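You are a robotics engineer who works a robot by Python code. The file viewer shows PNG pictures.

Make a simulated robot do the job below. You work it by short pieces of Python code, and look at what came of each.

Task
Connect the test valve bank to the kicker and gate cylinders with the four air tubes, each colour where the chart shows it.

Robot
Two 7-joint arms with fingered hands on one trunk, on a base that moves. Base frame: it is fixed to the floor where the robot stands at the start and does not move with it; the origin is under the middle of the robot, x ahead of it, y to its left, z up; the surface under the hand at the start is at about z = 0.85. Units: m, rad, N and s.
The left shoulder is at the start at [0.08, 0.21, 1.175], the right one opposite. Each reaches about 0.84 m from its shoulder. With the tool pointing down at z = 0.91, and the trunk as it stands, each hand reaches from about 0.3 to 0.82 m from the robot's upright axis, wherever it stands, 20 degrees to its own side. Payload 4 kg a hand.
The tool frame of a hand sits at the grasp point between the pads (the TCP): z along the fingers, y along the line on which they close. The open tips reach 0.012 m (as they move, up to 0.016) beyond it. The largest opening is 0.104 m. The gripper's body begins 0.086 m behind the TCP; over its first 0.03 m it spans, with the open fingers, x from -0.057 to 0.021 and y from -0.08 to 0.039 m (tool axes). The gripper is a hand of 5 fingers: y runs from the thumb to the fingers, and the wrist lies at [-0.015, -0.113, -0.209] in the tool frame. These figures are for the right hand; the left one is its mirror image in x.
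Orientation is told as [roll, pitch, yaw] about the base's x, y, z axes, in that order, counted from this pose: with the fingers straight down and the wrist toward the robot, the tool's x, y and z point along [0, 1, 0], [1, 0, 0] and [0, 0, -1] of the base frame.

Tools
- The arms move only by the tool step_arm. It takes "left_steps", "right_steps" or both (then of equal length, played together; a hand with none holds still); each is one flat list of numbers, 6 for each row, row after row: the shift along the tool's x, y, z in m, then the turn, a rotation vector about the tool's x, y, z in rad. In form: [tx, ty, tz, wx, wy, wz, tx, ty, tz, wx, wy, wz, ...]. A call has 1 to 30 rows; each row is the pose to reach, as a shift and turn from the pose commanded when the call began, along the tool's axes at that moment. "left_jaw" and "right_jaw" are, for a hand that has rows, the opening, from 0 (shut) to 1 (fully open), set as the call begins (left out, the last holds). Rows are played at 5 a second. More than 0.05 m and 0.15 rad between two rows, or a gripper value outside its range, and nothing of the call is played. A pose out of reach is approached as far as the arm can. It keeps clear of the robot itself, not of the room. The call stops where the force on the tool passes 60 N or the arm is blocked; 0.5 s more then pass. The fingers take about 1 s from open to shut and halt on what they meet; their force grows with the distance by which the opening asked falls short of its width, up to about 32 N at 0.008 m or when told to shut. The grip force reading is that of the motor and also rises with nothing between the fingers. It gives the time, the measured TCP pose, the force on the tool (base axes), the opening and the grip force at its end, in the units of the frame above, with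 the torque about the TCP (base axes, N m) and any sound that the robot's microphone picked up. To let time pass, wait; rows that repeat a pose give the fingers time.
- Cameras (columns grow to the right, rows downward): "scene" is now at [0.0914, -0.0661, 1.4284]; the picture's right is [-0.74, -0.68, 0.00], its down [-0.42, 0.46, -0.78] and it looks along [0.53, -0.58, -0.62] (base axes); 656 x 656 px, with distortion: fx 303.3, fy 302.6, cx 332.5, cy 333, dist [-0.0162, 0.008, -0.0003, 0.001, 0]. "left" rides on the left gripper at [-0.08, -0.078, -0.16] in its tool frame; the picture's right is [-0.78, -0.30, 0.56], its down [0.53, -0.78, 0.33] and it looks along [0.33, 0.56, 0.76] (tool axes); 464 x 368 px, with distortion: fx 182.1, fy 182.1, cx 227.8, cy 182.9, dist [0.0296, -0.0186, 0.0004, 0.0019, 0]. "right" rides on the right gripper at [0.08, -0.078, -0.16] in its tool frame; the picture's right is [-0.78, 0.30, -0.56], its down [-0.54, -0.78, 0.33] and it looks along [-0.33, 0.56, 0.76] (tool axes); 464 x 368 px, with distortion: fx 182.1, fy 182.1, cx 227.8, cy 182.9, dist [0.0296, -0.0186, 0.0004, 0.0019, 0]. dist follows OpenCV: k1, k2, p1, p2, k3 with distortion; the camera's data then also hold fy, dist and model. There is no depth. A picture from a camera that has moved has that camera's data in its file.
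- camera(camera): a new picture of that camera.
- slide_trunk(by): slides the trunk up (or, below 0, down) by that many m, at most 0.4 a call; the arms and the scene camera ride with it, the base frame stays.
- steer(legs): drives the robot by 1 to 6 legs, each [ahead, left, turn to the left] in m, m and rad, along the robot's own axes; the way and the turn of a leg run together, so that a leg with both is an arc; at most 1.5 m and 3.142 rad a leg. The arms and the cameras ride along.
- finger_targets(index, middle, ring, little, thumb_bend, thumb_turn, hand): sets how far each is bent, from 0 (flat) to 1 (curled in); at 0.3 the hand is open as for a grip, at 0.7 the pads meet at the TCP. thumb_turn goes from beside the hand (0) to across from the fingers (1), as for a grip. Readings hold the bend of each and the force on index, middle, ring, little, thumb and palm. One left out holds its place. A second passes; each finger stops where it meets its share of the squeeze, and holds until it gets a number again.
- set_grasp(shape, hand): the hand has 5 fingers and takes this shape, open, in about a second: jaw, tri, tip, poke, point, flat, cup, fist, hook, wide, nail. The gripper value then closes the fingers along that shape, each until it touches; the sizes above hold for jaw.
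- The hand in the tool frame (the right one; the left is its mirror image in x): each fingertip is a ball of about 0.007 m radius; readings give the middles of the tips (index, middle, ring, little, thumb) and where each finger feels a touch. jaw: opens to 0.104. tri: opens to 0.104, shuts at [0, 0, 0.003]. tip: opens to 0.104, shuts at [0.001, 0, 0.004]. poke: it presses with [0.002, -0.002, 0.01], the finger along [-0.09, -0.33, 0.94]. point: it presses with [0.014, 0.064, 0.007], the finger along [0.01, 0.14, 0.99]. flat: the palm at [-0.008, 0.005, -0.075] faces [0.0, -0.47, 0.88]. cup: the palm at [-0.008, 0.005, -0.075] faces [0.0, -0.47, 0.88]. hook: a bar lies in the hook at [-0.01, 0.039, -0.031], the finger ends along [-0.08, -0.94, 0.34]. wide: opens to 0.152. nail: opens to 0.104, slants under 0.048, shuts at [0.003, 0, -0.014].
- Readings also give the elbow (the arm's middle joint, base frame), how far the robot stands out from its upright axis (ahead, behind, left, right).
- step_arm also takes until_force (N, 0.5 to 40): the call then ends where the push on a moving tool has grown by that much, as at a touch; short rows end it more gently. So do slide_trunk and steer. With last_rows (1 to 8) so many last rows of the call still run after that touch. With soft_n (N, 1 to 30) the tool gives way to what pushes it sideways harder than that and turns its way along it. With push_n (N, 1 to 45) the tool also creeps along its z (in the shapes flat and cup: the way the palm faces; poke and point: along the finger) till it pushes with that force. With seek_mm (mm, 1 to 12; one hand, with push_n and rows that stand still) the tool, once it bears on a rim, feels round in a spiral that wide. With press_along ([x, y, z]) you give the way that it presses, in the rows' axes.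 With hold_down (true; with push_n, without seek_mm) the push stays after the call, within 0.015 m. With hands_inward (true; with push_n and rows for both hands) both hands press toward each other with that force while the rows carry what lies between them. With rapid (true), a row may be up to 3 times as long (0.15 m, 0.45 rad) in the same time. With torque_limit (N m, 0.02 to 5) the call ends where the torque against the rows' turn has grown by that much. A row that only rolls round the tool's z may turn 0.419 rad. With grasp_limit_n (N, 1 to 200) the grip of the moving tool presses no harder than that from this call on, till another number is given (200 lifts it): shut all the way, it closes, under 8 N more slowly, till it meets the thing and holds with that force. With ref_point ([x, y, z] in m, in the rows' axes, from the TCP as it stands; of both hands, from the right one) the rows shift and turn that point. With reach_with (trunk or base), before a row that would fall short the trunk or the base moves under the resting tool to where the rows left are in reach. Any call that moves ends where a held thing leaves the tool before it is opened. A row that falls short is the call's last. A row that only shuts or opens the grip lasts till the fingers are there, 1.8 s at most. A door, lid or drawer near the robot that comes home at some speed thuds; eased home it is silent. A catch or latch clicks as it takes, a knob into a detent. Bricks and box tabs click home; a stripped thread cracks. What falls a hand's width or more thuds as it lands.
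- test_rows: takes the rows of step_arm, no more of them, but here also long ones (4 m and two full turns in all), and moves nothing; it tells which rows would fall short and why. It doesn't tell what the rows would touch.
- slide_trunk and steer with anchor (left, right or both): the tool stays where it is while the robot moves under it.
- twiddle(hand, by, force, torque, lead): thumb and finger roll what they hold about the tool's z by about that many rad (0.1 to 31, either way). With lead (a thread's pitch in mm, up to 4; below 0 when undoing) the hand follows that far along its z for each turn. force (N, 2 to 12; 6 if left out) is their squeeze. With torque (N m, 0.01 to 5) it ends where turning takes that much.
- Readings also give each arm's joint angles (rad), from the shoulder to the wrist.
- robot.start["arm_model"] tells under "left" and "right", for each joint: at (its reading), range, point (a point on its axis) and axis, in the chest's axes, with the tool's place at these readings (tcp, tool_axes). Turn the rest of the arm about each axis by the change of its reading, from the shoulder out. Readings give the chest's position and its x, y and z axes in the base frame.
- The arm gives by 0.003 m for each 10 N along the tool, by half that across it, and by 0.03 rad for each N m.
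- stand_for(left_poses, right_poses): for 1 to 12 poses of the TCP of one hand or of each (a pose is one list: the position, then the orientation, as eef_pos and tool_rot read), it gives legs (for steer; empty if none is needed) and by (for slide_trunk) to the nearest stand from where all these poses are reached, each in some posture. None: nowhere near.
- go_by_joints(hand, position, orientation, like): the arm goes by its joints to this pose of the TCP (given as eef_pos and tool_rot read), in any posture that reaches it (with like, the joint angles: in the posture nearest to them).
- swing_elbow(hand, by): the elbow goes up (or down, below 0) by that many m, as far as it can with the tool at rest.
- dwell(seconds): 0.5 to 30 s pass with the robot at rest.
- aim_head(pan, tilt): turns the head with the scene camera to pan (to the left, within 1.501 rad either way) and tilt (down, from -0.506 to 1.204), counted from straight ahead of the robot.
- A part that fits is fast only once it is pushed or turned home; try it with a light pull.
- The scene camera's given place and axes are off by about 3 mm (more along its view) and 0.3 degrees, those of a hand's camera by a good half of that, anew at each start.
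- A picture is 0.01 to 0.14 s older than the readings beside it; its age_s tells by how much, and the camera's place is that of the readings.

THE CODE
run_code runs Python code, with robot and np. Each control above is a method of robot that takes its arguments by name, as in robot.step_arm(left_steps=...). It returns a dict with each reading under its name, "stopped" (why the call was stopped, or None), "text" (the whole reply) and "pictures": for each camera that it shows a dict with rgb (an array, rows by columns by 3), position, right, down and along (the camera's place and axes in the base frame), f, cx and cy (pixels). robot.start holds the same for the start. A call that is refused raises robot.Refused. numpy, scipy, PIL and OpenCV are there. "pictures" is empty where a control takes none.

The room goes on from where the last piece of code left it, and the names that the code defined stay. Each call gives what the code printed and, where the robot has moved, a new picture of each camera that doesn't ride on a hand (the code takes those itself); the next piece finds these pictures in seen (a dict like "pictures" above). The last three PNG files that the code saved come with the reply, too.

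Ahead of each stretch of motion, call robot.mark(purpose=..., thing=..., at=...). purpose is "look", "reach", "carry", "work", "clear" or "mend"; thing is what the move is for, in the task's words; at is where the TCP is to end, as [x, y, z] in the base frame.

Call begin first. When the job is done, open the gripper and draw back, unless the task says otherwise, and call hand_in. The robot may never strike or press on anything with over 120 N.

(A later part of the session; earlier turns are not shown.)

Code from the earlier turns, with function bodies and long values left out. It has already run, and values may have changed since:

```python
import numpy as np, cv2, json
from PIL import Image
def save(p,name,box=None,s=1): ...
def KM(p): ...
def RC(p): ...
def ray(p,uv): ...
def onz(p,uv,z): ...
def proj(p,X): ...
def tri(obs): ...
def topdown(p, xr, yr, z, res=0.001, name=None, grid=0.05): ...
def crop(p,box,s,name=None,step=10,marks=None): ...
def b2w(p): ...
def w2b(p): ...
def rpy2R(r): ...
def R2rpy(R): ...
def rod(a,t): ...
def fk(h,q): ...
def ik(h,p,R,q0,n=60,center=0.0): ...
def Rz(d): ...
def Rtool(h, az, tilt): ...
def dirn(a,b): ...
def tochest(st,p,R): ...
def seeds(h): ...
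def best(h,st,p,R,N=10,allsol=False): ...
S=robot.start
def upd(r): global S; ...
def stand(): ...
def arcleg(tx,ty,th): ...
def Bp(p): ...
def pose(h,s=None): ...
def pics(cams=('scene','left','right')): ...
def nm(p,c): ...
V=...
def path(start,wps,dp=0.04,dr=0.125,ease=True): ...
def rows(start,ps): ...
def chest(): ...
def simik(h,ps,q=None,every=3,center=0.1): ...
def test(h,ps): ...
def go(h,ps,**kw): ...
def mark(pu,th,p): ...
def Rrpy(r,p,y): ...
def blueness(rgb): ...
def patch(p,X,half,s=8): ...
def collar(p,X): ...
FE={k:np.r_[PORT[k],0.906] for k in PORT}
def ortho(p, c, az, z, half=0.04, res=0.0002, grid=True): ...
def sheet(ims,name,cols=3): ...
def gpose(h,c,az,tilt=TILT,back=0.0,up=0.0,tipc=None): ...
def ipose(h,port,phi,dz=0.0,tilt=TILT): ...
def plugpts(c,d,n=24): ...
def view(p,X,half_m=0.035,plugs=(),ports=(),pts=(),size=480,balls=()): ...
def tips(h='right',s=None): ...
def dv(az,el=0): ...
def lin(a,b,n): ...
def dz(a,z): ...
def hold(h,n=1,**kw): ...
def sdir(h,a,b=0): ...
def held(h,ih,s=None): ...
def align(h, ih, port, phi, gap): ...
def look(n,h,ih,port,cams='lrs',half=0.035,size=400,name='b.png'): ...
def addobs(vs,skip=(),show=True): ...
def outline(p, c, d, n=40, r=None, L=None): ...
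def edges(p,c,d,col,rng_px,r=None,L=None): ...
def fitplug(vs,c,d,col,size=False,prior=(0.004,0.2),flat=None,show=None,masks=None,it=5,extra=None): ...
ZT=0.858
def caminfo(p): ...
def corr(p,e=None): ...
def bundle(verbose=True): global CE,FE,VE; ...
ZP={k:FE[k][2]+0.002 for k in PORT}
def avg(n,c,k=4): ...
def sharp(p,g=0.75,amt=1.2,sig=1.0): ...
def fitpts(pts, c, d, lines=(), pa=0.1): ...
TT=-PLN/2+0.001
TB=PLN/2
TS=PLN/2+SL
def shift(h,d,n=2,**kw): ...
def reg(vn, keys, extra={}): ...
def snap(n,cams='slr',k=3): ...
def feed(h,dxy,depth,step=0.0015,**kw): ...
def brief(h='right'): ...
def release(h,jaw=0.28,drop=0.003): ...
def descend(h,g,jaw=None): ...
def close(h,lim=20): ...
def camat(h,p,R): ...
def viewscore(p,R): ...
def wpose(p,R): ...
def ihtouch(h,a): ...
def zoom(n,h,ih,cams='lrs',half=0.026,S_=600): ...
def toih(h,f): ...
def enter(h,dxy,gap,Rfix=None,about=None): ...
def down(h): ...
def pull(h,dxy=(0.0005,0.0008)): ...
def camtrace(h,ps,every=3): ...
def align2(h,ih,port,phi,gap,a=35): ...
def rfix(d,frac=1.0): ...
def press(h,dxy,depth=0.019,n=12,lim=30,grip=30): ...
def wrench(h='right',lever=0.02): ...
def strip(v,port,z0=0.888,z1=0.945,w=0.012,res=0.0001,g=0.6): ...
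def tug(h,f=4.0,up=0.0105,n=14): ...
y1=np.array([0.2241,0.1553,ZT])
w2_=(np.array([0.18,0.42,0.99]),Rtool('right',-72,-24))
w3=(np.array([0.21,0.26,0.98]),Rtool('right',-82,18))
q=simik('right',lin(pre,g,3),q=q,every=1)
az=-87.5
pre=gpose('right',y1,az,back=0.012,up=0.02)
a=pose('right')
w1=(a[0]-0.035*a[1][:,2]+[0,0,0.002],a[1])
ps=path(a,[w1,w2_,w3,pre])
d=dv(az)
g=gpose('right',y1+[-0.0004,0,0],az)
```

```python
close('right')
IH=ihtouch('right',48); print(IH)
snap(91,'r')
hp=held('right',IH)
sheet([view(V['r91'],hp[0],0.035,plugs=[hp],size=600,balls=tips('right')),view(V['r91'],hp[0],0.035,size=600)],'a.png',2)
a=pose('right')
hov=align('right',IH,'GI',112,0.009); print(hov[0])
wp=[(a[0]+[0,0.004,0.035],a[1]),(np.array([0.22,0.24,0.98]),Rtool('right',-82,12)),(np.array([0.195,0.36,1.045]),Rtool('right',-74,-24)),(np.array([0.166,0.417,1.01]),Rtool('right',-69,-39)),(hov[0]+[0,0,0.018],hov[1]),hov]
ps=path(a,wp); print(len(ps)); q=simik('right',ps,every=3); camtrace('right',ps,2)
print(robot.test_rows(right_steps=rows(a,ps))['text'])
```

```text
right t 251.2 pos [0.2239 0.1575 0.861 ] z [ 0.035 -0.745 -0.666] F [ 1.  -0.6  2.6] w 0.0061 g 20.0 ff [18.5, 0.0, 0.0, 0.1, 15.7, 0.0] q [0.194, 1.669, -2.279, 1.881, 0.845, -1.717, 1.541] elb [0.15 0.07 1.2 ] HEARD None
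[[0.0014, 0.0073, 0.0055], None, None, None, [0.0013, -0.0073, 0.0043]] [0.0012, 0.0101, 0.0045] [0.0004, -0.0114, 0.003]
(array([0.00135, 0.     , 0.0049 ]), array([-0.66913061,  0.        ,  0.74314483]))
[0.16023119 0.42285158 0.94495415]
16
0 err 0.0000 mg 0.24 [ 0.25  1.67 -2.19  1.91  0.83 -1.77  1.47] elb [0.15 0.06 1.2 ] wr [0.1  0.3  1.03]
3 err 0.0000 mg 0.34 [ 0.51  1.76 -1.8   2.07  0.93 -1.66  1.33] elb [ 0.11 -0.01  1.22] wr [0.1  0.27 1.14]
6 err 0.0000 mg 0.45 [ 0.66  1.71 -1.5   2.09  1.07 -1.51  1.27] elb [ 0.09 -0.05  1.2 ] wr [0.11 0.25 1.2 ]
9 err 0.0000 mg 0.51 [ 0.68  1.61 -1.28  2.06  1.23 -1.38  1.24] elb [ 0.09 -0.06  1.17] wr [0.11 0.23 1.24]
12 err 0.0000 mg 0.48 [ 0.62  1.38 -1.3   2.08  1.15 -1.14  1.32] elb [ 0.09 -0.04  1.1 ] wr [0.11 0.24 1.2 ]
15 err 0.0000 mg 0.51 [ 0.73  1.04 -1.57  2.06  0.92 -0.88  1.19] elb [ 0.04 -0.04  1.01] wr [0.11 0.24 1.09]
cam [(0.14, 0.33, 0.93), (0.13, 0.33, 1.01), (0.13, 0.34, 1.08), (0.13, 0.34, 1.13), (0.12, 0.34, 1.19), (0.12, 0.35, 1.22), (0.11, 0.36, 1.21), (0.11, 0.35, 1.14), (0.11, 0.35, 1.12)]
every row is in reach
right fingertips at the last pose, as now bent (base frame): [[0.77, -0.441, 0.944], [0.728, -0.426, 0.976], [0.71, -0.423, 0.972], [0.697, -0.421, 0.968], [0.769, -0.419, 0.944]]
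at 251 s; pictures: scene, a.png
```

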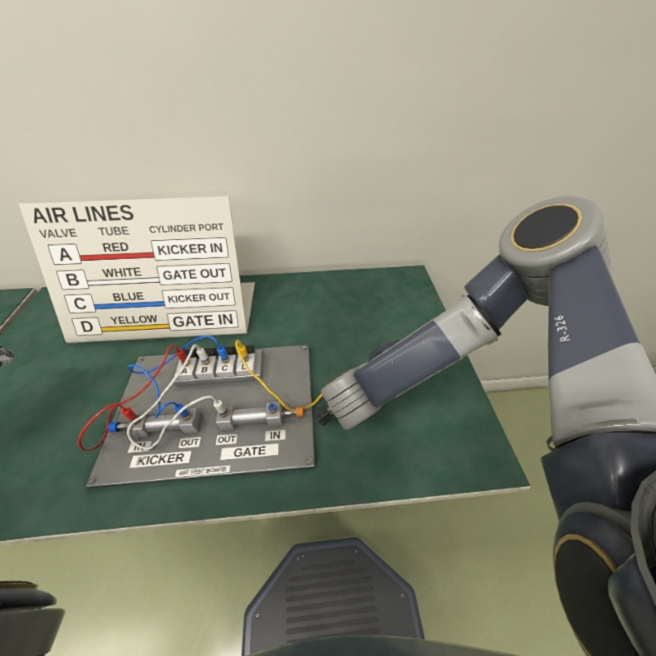

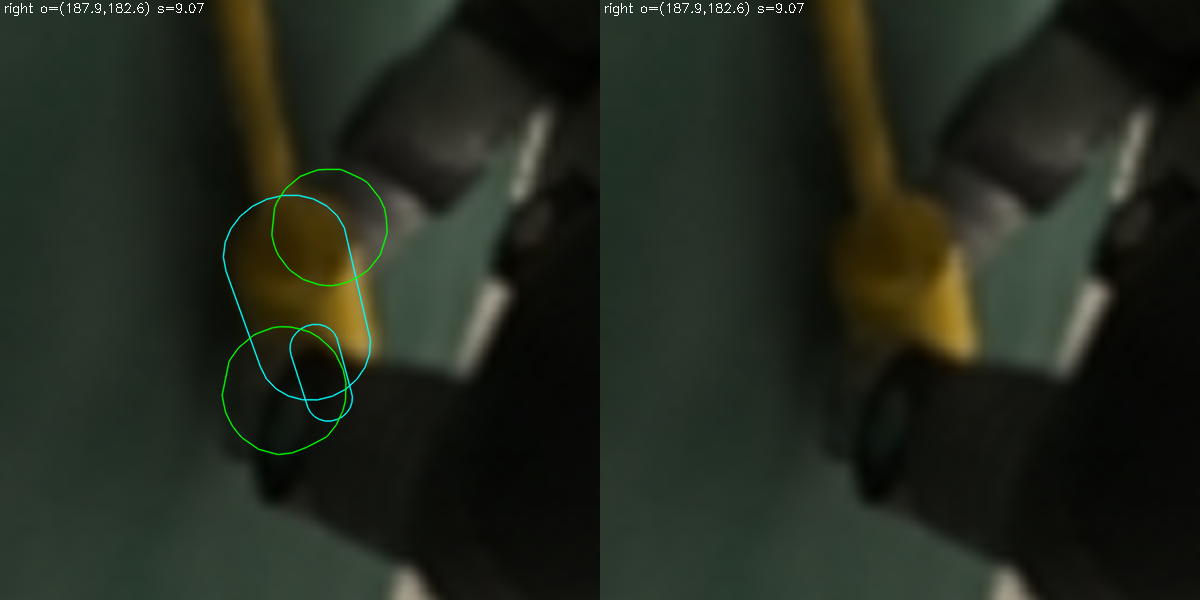

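```python
mark('carry','yellow tube plug to GATE IN',hov[0])
go('right',ps[:12]); print(S.get('right_touch'))
snap(92,k=0)
save(V['r92'],'a.png',s=2); save(V['l92'],'b.png',box=(264,0,464,200),s=4); save(V['s92'],'c.png',box=(60,250,440,490),s=3)
```

```text
right t 254.0 pos [0.1911 0.3674 1.042 ] z [-0.125  0.431 -0.894] F [-0.   0.5 -0.9] w 0.006 g 9.3 ff [9.2, 0.0, 0.1, 0.1, 9.1, 0.0] q [0.679, 1.566, -1.306, 2.075, 1.255, -1.154, 1.323] elb [ 0.08 -0.06  1.16] HEARD None
[[0.0025, 0.0065, 0.0052], None, None, None, [0.0016, -0.0065, 0.0039]]
at 255 s; pictures: scene, a.png, b.png, c.png
```

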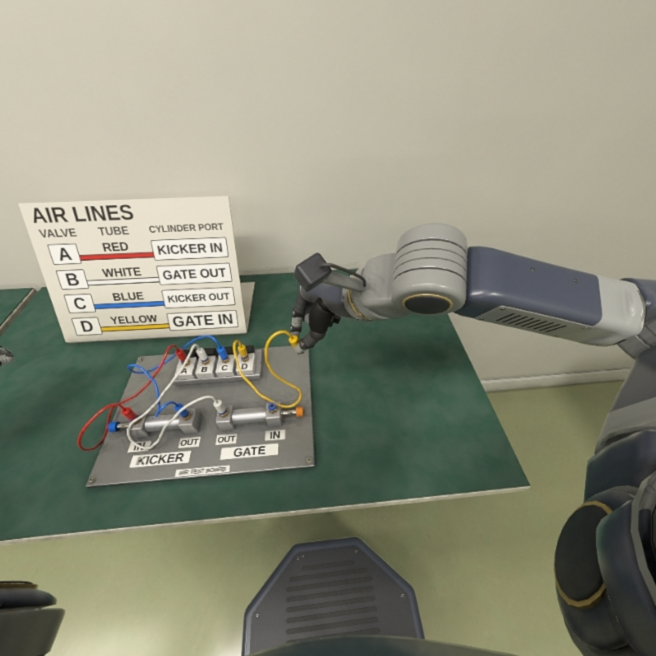

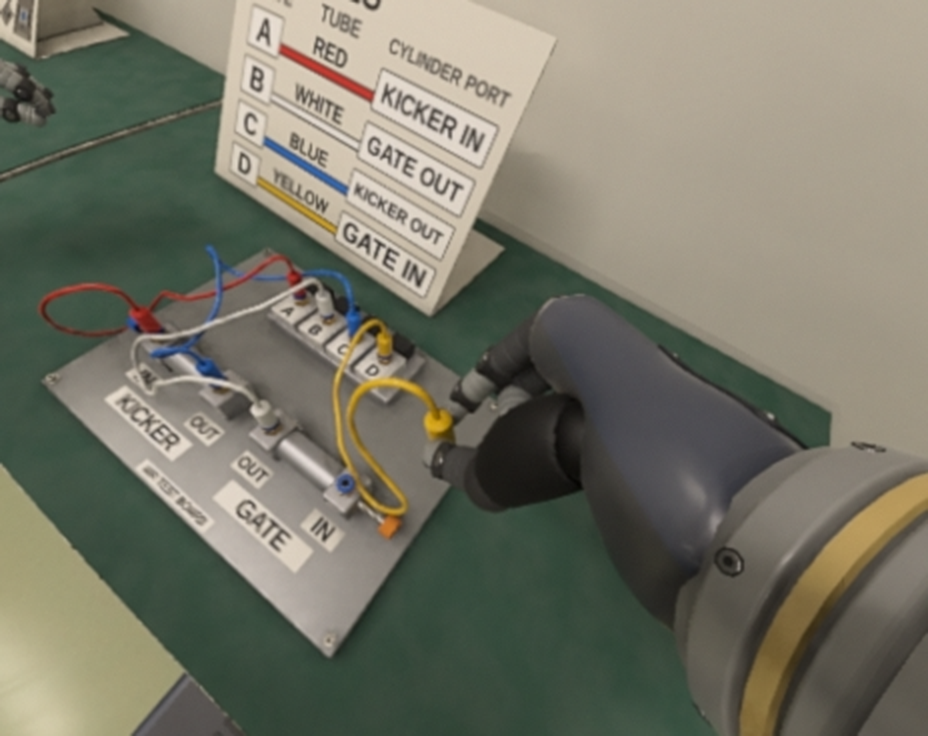

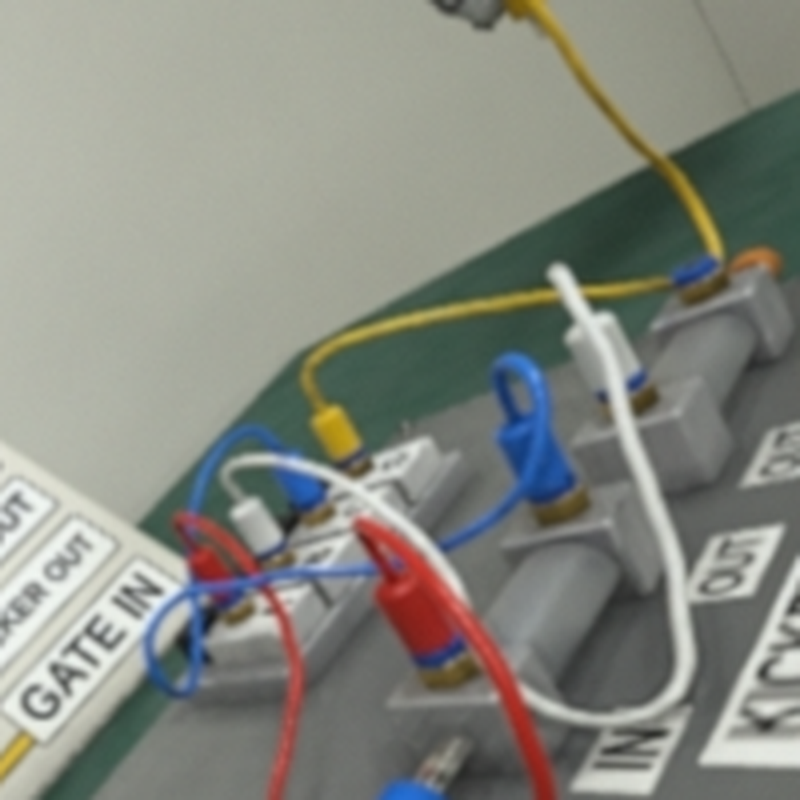

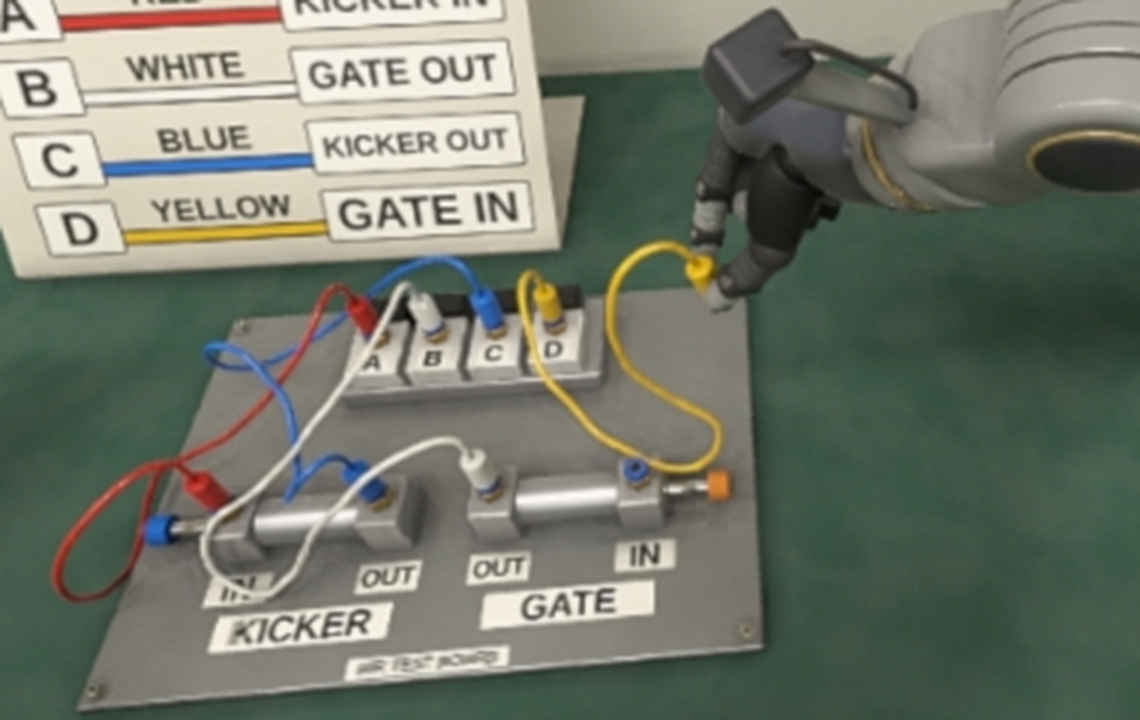

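```python
IH=ihtouch('right',48); hov=align('right',IH,'GI',112,0.010)
ps=path(pose('right'),[(np.array([0.200,0.405,1.0]),Rtool('right',-70,-36)),(np.array([0.190,0.421,0.96]),hov[1]),hov],dp=0.03)
go('right',ps); print(S.get('right_touch'))
IH=ihtouch('right',48)
snap(93)
V['l93']['ve']=V['l86']['ve']; V['s93']['ve']=V['s86']['ve']; V['r93']['ve']=np.zeros(6)
look(93,'right',IH,'GI')
save(V['r93'],'a.png',s=2); save(V['s93'],'c.png',box=(160,310,360,460),s=5)
```

```text
right t 256.9 pos [0.1616 0.423  0.9476] z [-0.248  0.622 -0.743] F [ 0.1  0.7 -0.9] w 0.0061 g 9.0 ff [9.2, 0.1, 0.0, 0.0, 9.2, 0.0] q [0.71, 1.147, -1.614, 2.061, 0.922, -0.822, 1.293] elb [ 0.06 -0.05  1.04] HEARD None
[[0.0021, 0.0065, 0.0048], None, None, None, [0.0019, -0.0074, 0.004]]
at 257 s; pictures: scene, b.png, a.png, c.png
```

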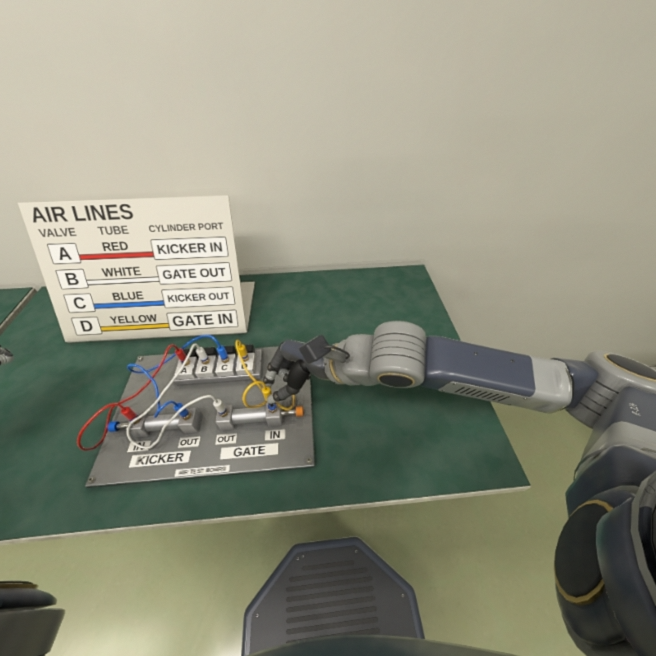

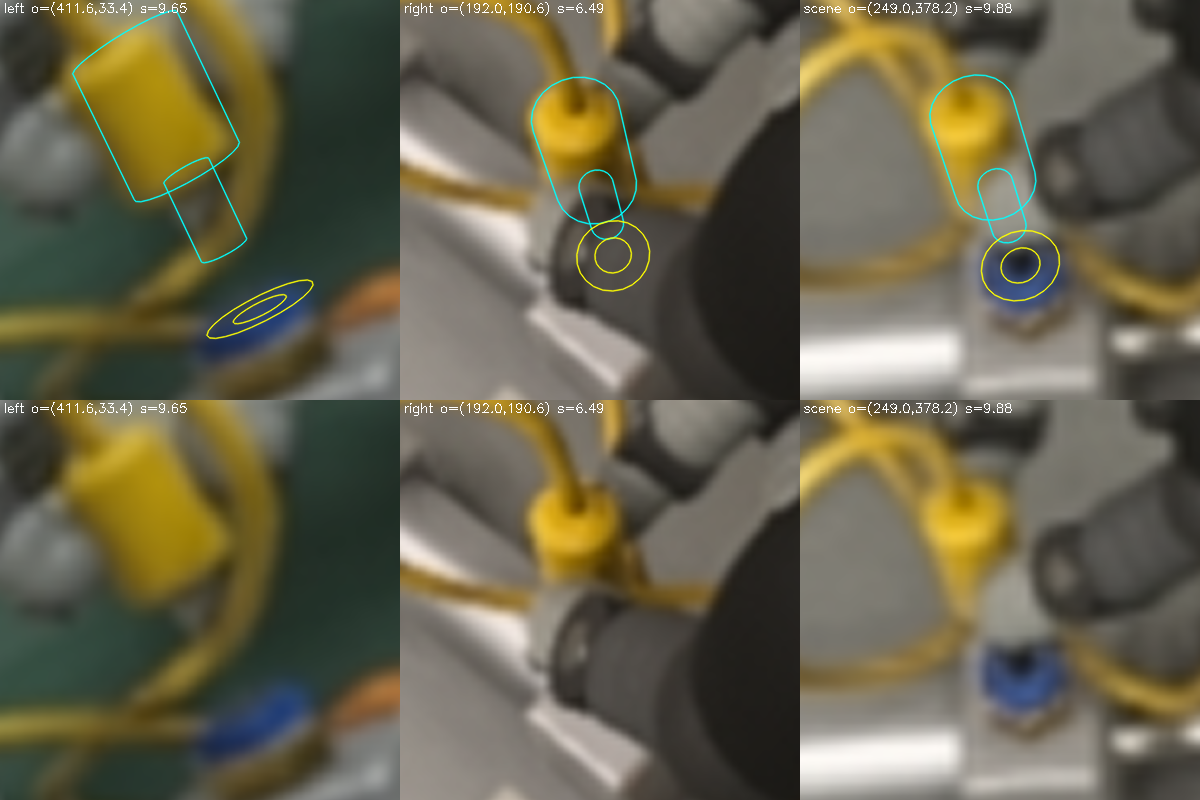

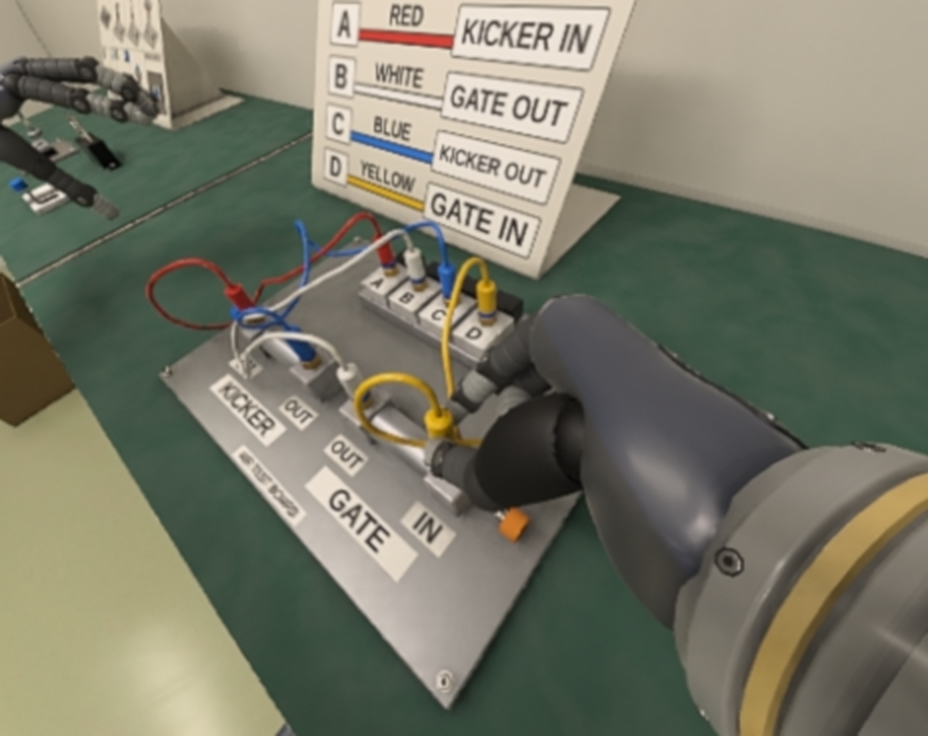

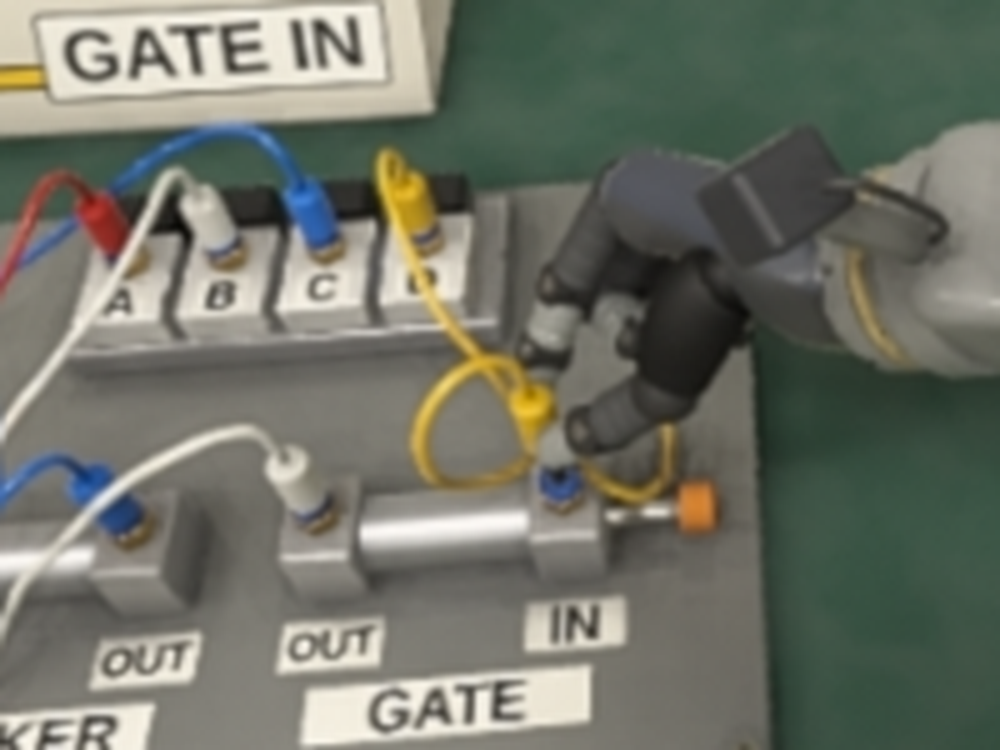

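```python
reg('r93',['D'])
V['r93']['ve']=np.zeros(6)
zoom(93,'right',IH,'lrs',half=0.03)
for c in 'ls': 
    cc=collar(corr(V[c+'93']),FE['GI'])
    print(c,proj(corr(V[c+'93']),np.r_[FE['GI'][:2],ZP['GI']])[0].round(1), proj(corr(V[c+'93']),FE['GI'])[0].round(1), None if cc is None else cc[0])
```

```text
l pred top [424.8  38.4] bottom [430.9  51.1] tip [434.8  59.3]
r pred top [219.1 208.9] bottom [222.1 219.2] tip [223.8 225. ]
s pred top [266.5 389.7] bottom [268.8 396.8] tip [270.2 401.2]
l [438.5  65.4] [439.   66.5] [438.71519943  66.57232084]
s [271.3 405. ] [271.5 405.5] [271.4895232  406.82666002]
at 257 s; pictures: a.png, b.png, c.png
```

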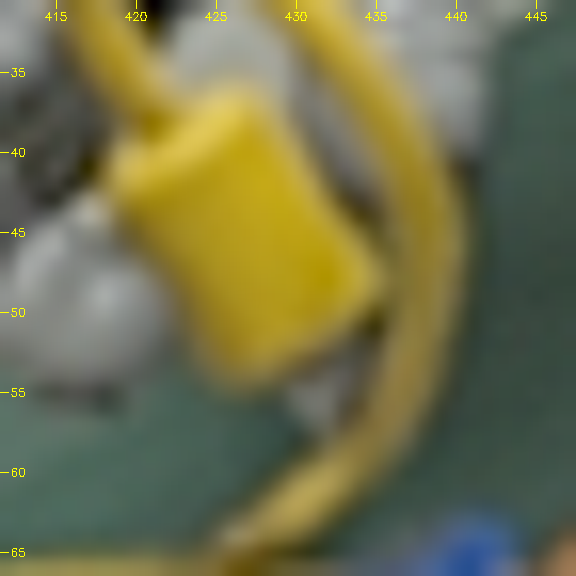

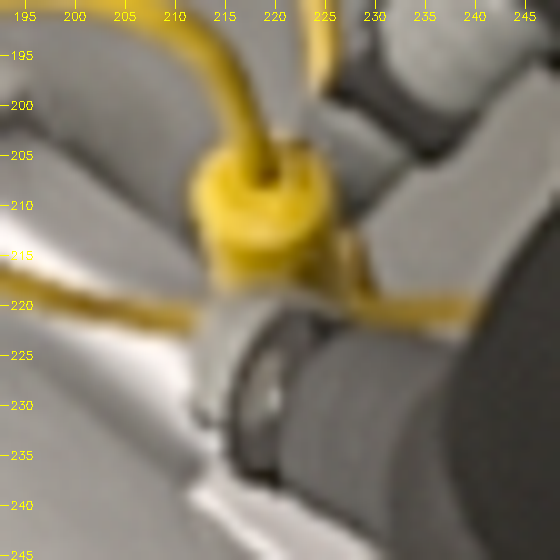

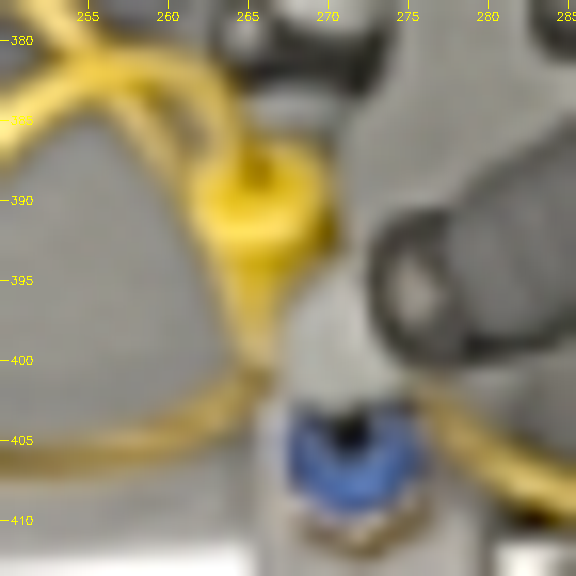

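```python
hp=held('right',IH)
f=fitpts([('l93',TT,(423.5,39.3)),('l93',TB,(430.8,51.3)),('r93',TT,(218.7,208.5)),('s93',TT,(265.8,389.8))],*hp,lines=[('r93',(220.2,217.5)),('l93',(433.0,55.0))],pa=0.07)
tip=f[0]+f[1]*TS; print(hp,f,tip[:2]-FE['GI'][:2],tip[2]-ZP['GI'])
IH2=toih('right',f); print(IH2)
look(93,'right',IH2,'GI')
```

```text
res [ 0.7 -0.2  0.3  0.3 -0.  -0.5  0.  -0.3  0.2 -0.1]
(array([0.15953595, 0.42696781, 0.94567314]), array([-1.28431940e-03,  5.24801169e-04, -9.99999038e-01])) (array([0.15960757, 0.42846527, 0.94533157]), array([-0.05200583,  0.02877586, -0.99823211])) [-0.00046272  0.00244204] 0.012164560125714652
(array([0.00278538, 0.00016952, 0.00556771]), array([-0.63457775, -0.03671762,  0.77198633]))
at 257 s; pictures: b.png
```

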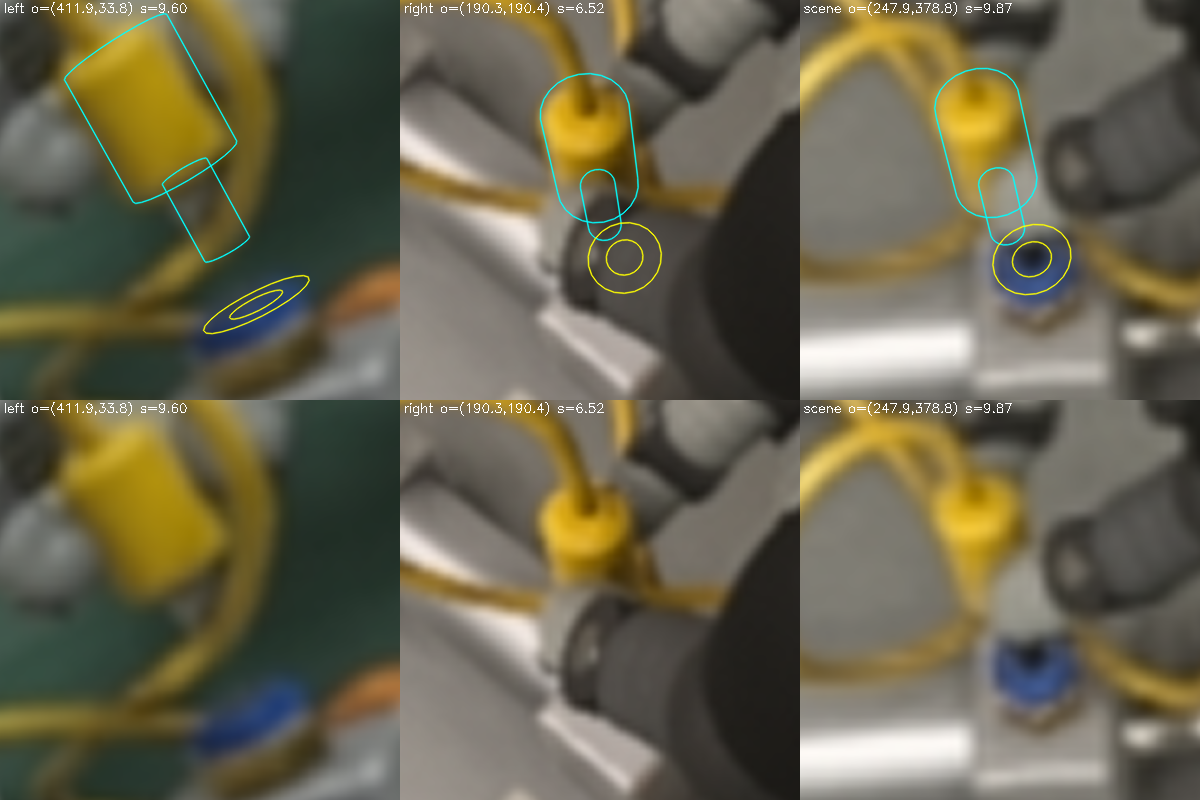

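```python
mark('work','yellow tube plug into GATE IN',pose('right')[0]+[0.0,-0.002,-0.028])
ih_=enter('right',np.array([0.0003,-0.0018]),0.0122,Rfix=rfix(f[1],0.55),about=tip)
wrench()
snap(94); V['l94']['ve']=V['l86']['ve']; V['s94']['ve']=V['s86']['ve']; look(94,'right',IH2,'GI')
```

```text
STOPPED: stopped in row 8 (right hand): the force on the tool changed by as much as was asked; the commanded pose now lies on the row's line, as far along as the tool got
right t 259.2 pos [0.1591 0.4214 0.934 ] z [-0.232  0.612 -0.756] F [ 1.3 -0.2  2. ] w 0.0063 g 12.5 ff [12.3, 0.0, 0.0, 0.1, 12.2, 0.0] q [0.724, 1.114, -1.651, 2.066, 0.855, -0.815, 1.288] elb [ 0.05 -0.05  1.03] HEARD None
sunk 0.0136 in hole 0.0014 [[0.0008, 0.0064, 0.0046], None, None, None, [0.0021, -0.0074, 0.0043]]
F [ 1.3 -0.2  2. ] T [-0.013  0.005 -0.03 ] M grip [-0.02   0.005 -0.026] M hole [-0.015  0.03  -0.026]
at 259 s; pictures: scene, b.png
```

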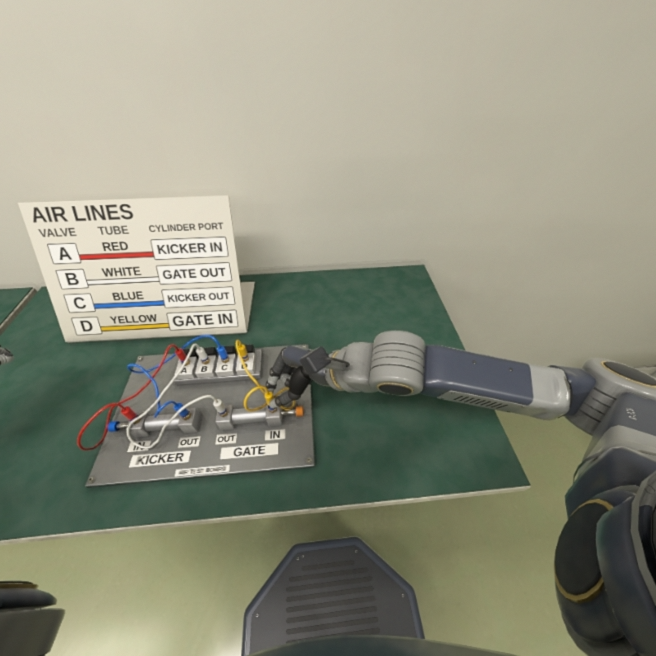

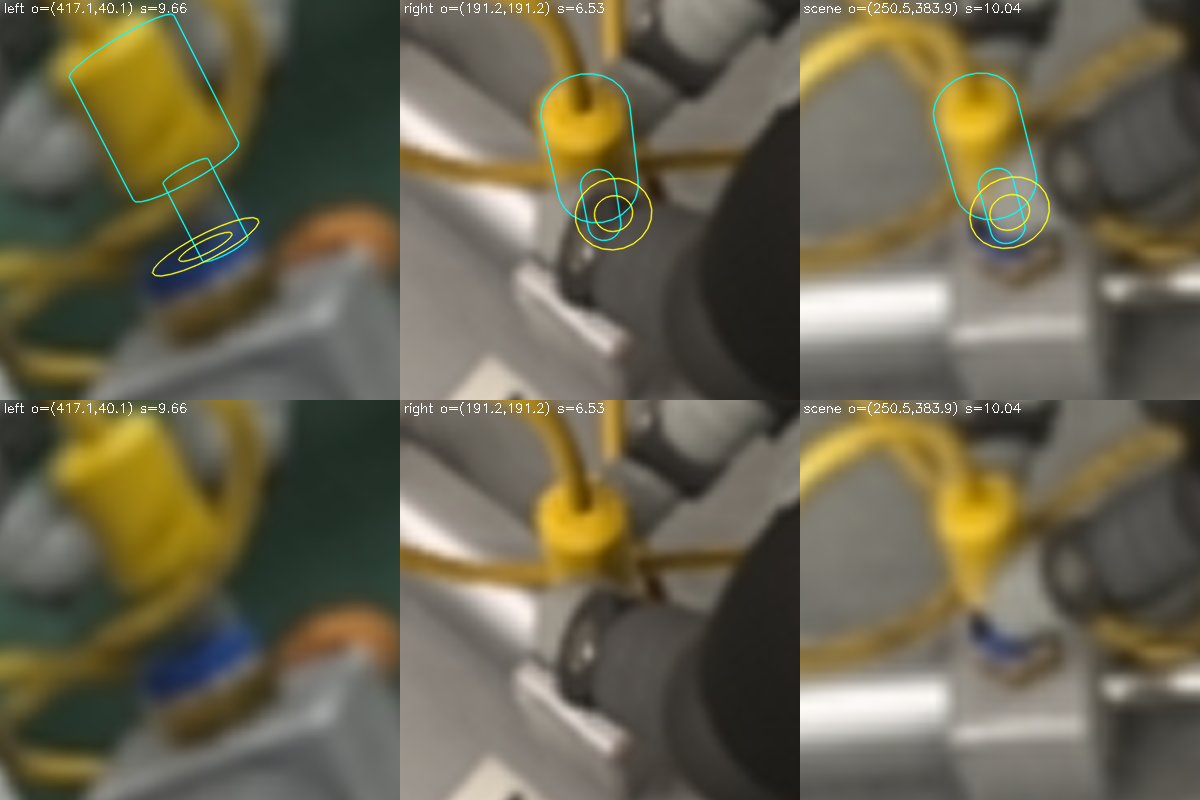

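```python
a=pose('right'); b=(a[0]+[0.0018,-0.0002,0.0],a[1])
r=go('right',lin(a,b,2)+lin(b,dz(b,-0.014),10),until_force=5,grasp_limit_n=24)
print('sunk',a[0][2]-pose('right')[0][2],S.get('right_touch')); wrench()
snap(95); V['l95']['ve']=V['l86']['ve']; V['s95']['ve']=V['s86']['ve']; look(95,'right',IH2,'GI')
```

```text
STOPPED: stopped in row 11 (right hand): the force on the tool changed by as much as was asked; the commanded pose now lies on the row's line, as far along as the tool got
right t 261.9 pos [0.1624 0.4222 0.9259] z [-0.232  0.609 -0.758] F [1.5 1.6 0.3] w 0.0052 g 23.9 ff [22.7, 0.0, 0.0, 0.1, 21.7, 0.1] q [0.73, 1.093, -1.67, 2.049, 0.84, -0.799, 1.271] elb [ 0.05 -0.05  1.02] HEARD None
sunk 0.008100000000000107 [[0.0012, 0.0069, 0.0049], None, None, None, [0.0015, -0.0065, 0.0023]]
F [1.5 1.6 0.3] T [0.05 0.01 0.01] M grip [0.046 0.013 0.016] M hole [0.014 0.043 0.016]
at 262 s; pictures: scene, b.png
```

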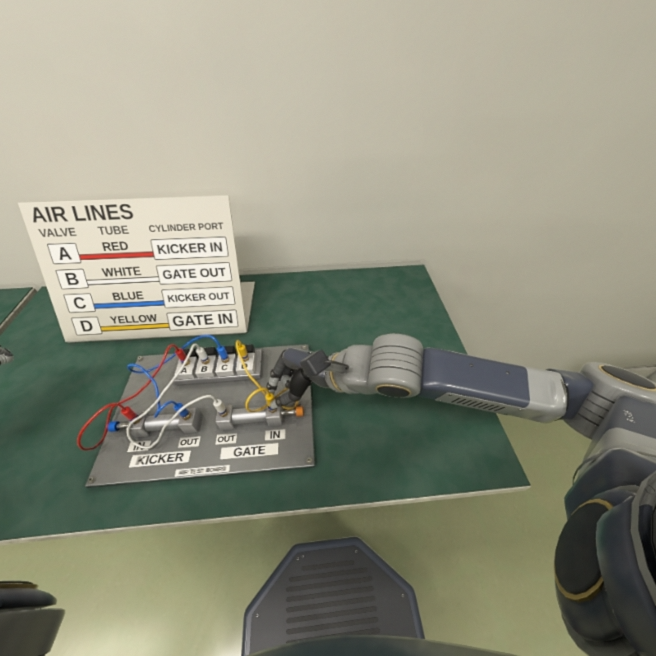

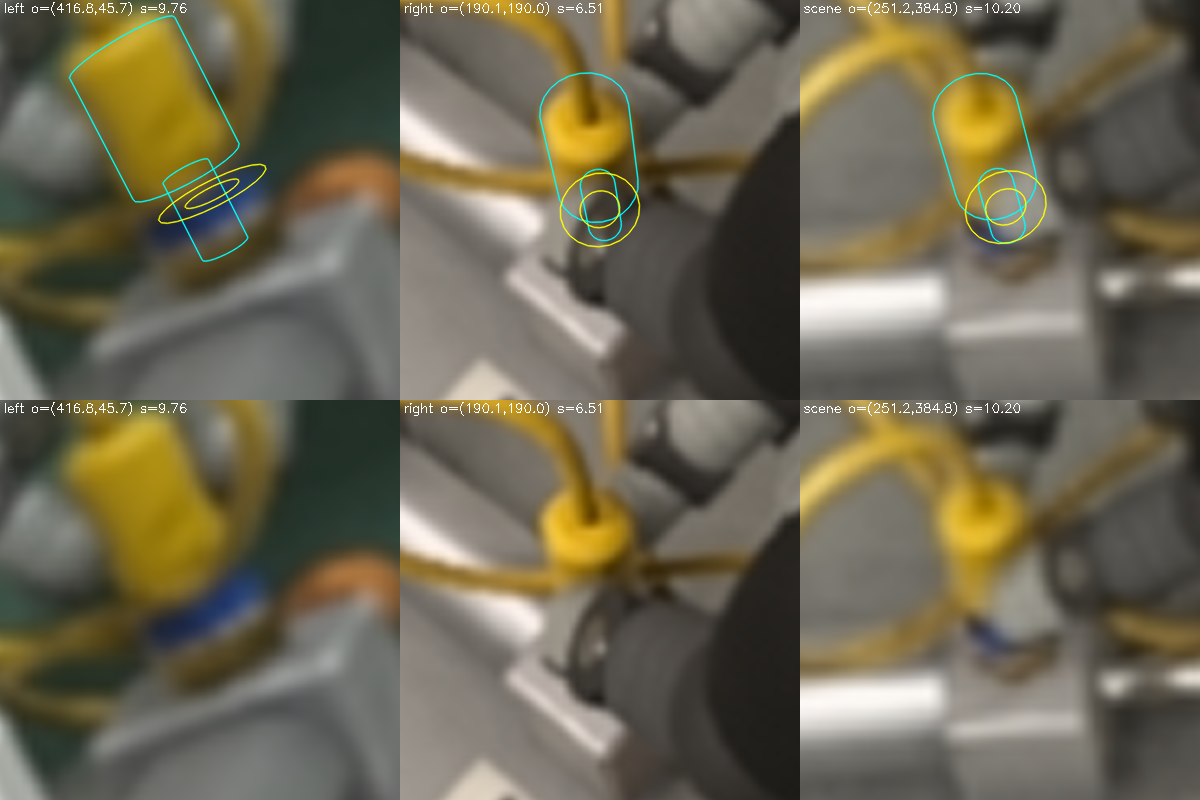

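```python
r=press('right',(-0.001,-0.0012),depth=0.0165,n=10)
wrench(); print(r.get('heard'))
```

```text
right t 264.3 pos [0.1602 0.4206 0.9205] z [-0.223  0.626 -0.747] F [ 2.1 -0.3 21.6] w 0.0047 g 30.3 ff [32.0, 0.1, 0.1, 0.0, 31.0, 0.0] q [0.756, 1.063, -1.702, 2.044, 0.813, -0.763, 1.251] elb [ 0.04 -0.06  1.02] HEARD None
sunk 0.0054 [[0.002, 0.0078, 0.0046], None, None, None, [0.0027, -0.0065, 0.0032]]
F [ 2.1 -0.3 21.6] T [ 0.161 -0.072  0.03 ] M grip [ 0.069 -0.091  0.039] M hole [ 0.075 -0.049  0.039]
None
at 264 s; pictures: scene
```

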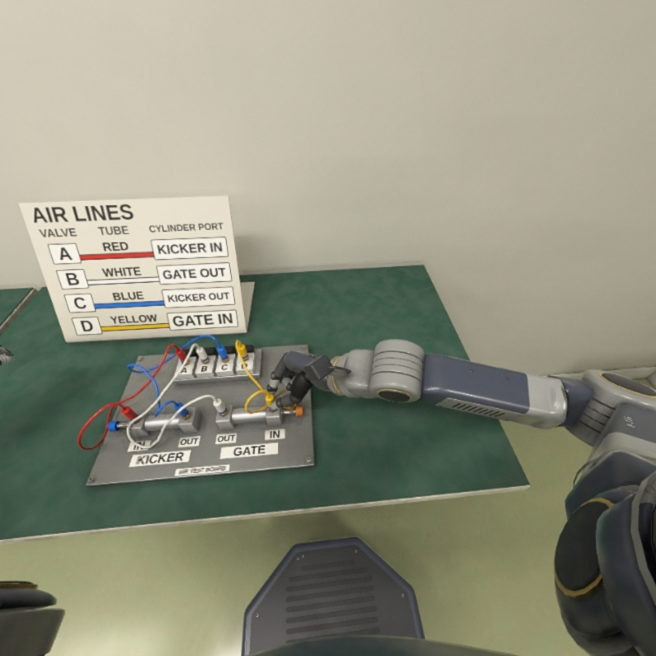

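```python
snap(96); V['l96']['ve']=V['l86']['ve']; V['s96']['ve']=V['s86']['ve']
Image.fromarray(np.hstack([strip('l96',k) for k in ['GI','GO','D']]+[strip('l95','GI')]+[strip('s96',k) for k in ['GI','GO']])).save('a.png')
look(96,'right',IH2,'GI')
crop(sharp(V['l96']),(405,35,455,85),12,'c.png',step=5)
```

```text
at 264 s; pictures: a.png, b.png, c.png
```

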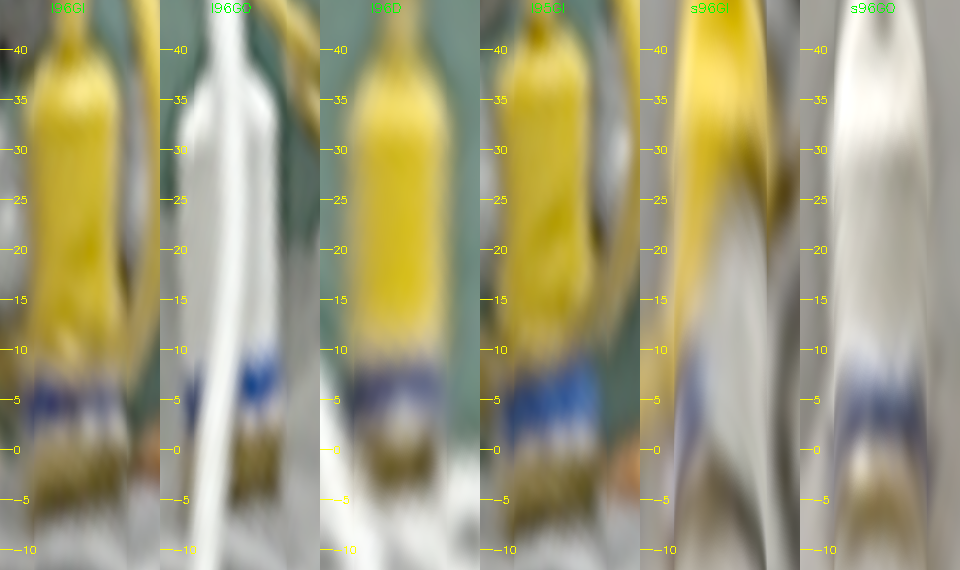

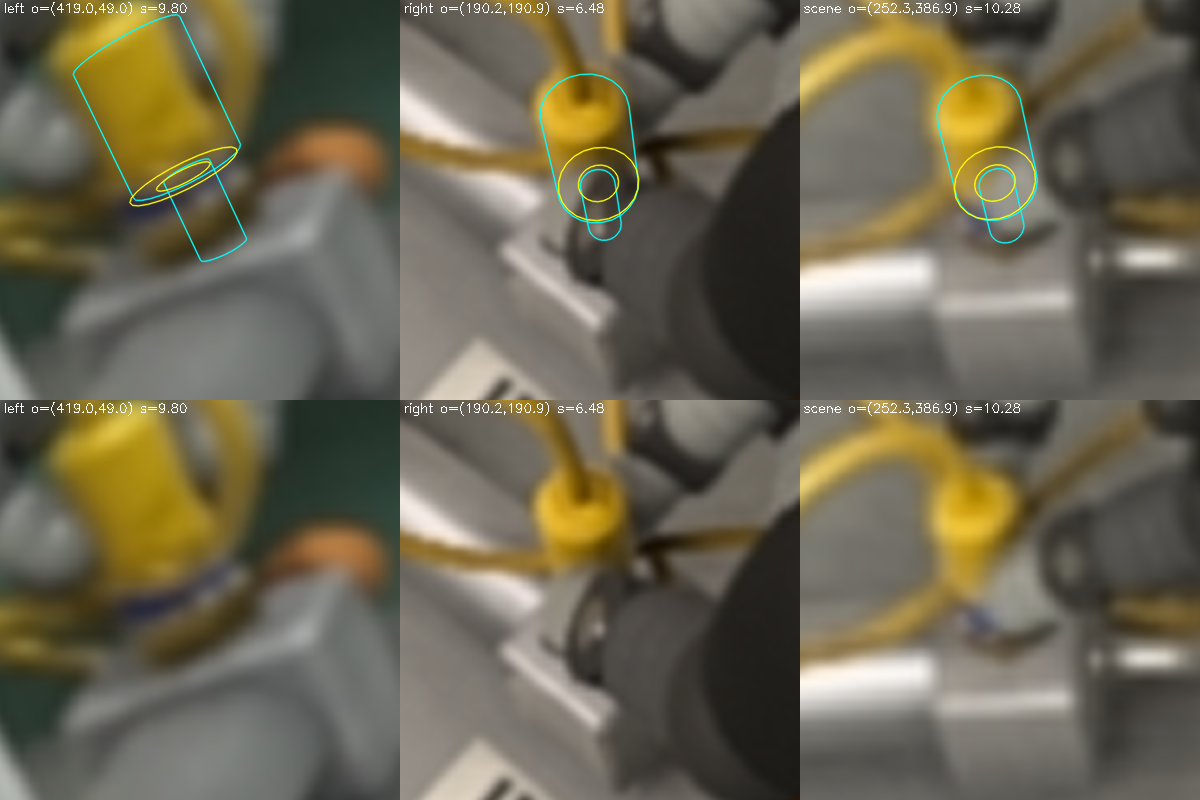

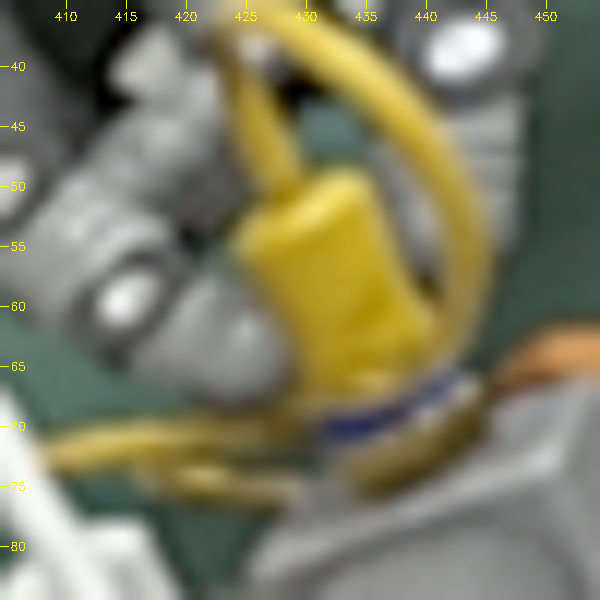

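```python
crop(sharp(V['r96']),(165,175,265,245),10,'a.png',step=5)
crop(sharp(V['s96']),(235,375,305,420),14,'b.png',step=5)
crop(sharp(V['l96']),(375,25,465,95),11,'c.png',step=5)
for c in 'lrs': print(c,proj(corr(V[c+'96']),np.r_[FE['GI'][:2],ZP['GI']])[0].round(1),np.round(V[c+'96']['position'],3))
```

```text
l [437.7  66.9] [1.000e-03 8.810e-01 1.064e+00]
r [220.7 219.1] [0.101 0.347 1.089]
s [271.2 404.6] [-0.11   0.344  1.399]
at 264 s; pictures: a.png, b.png, c.png
```

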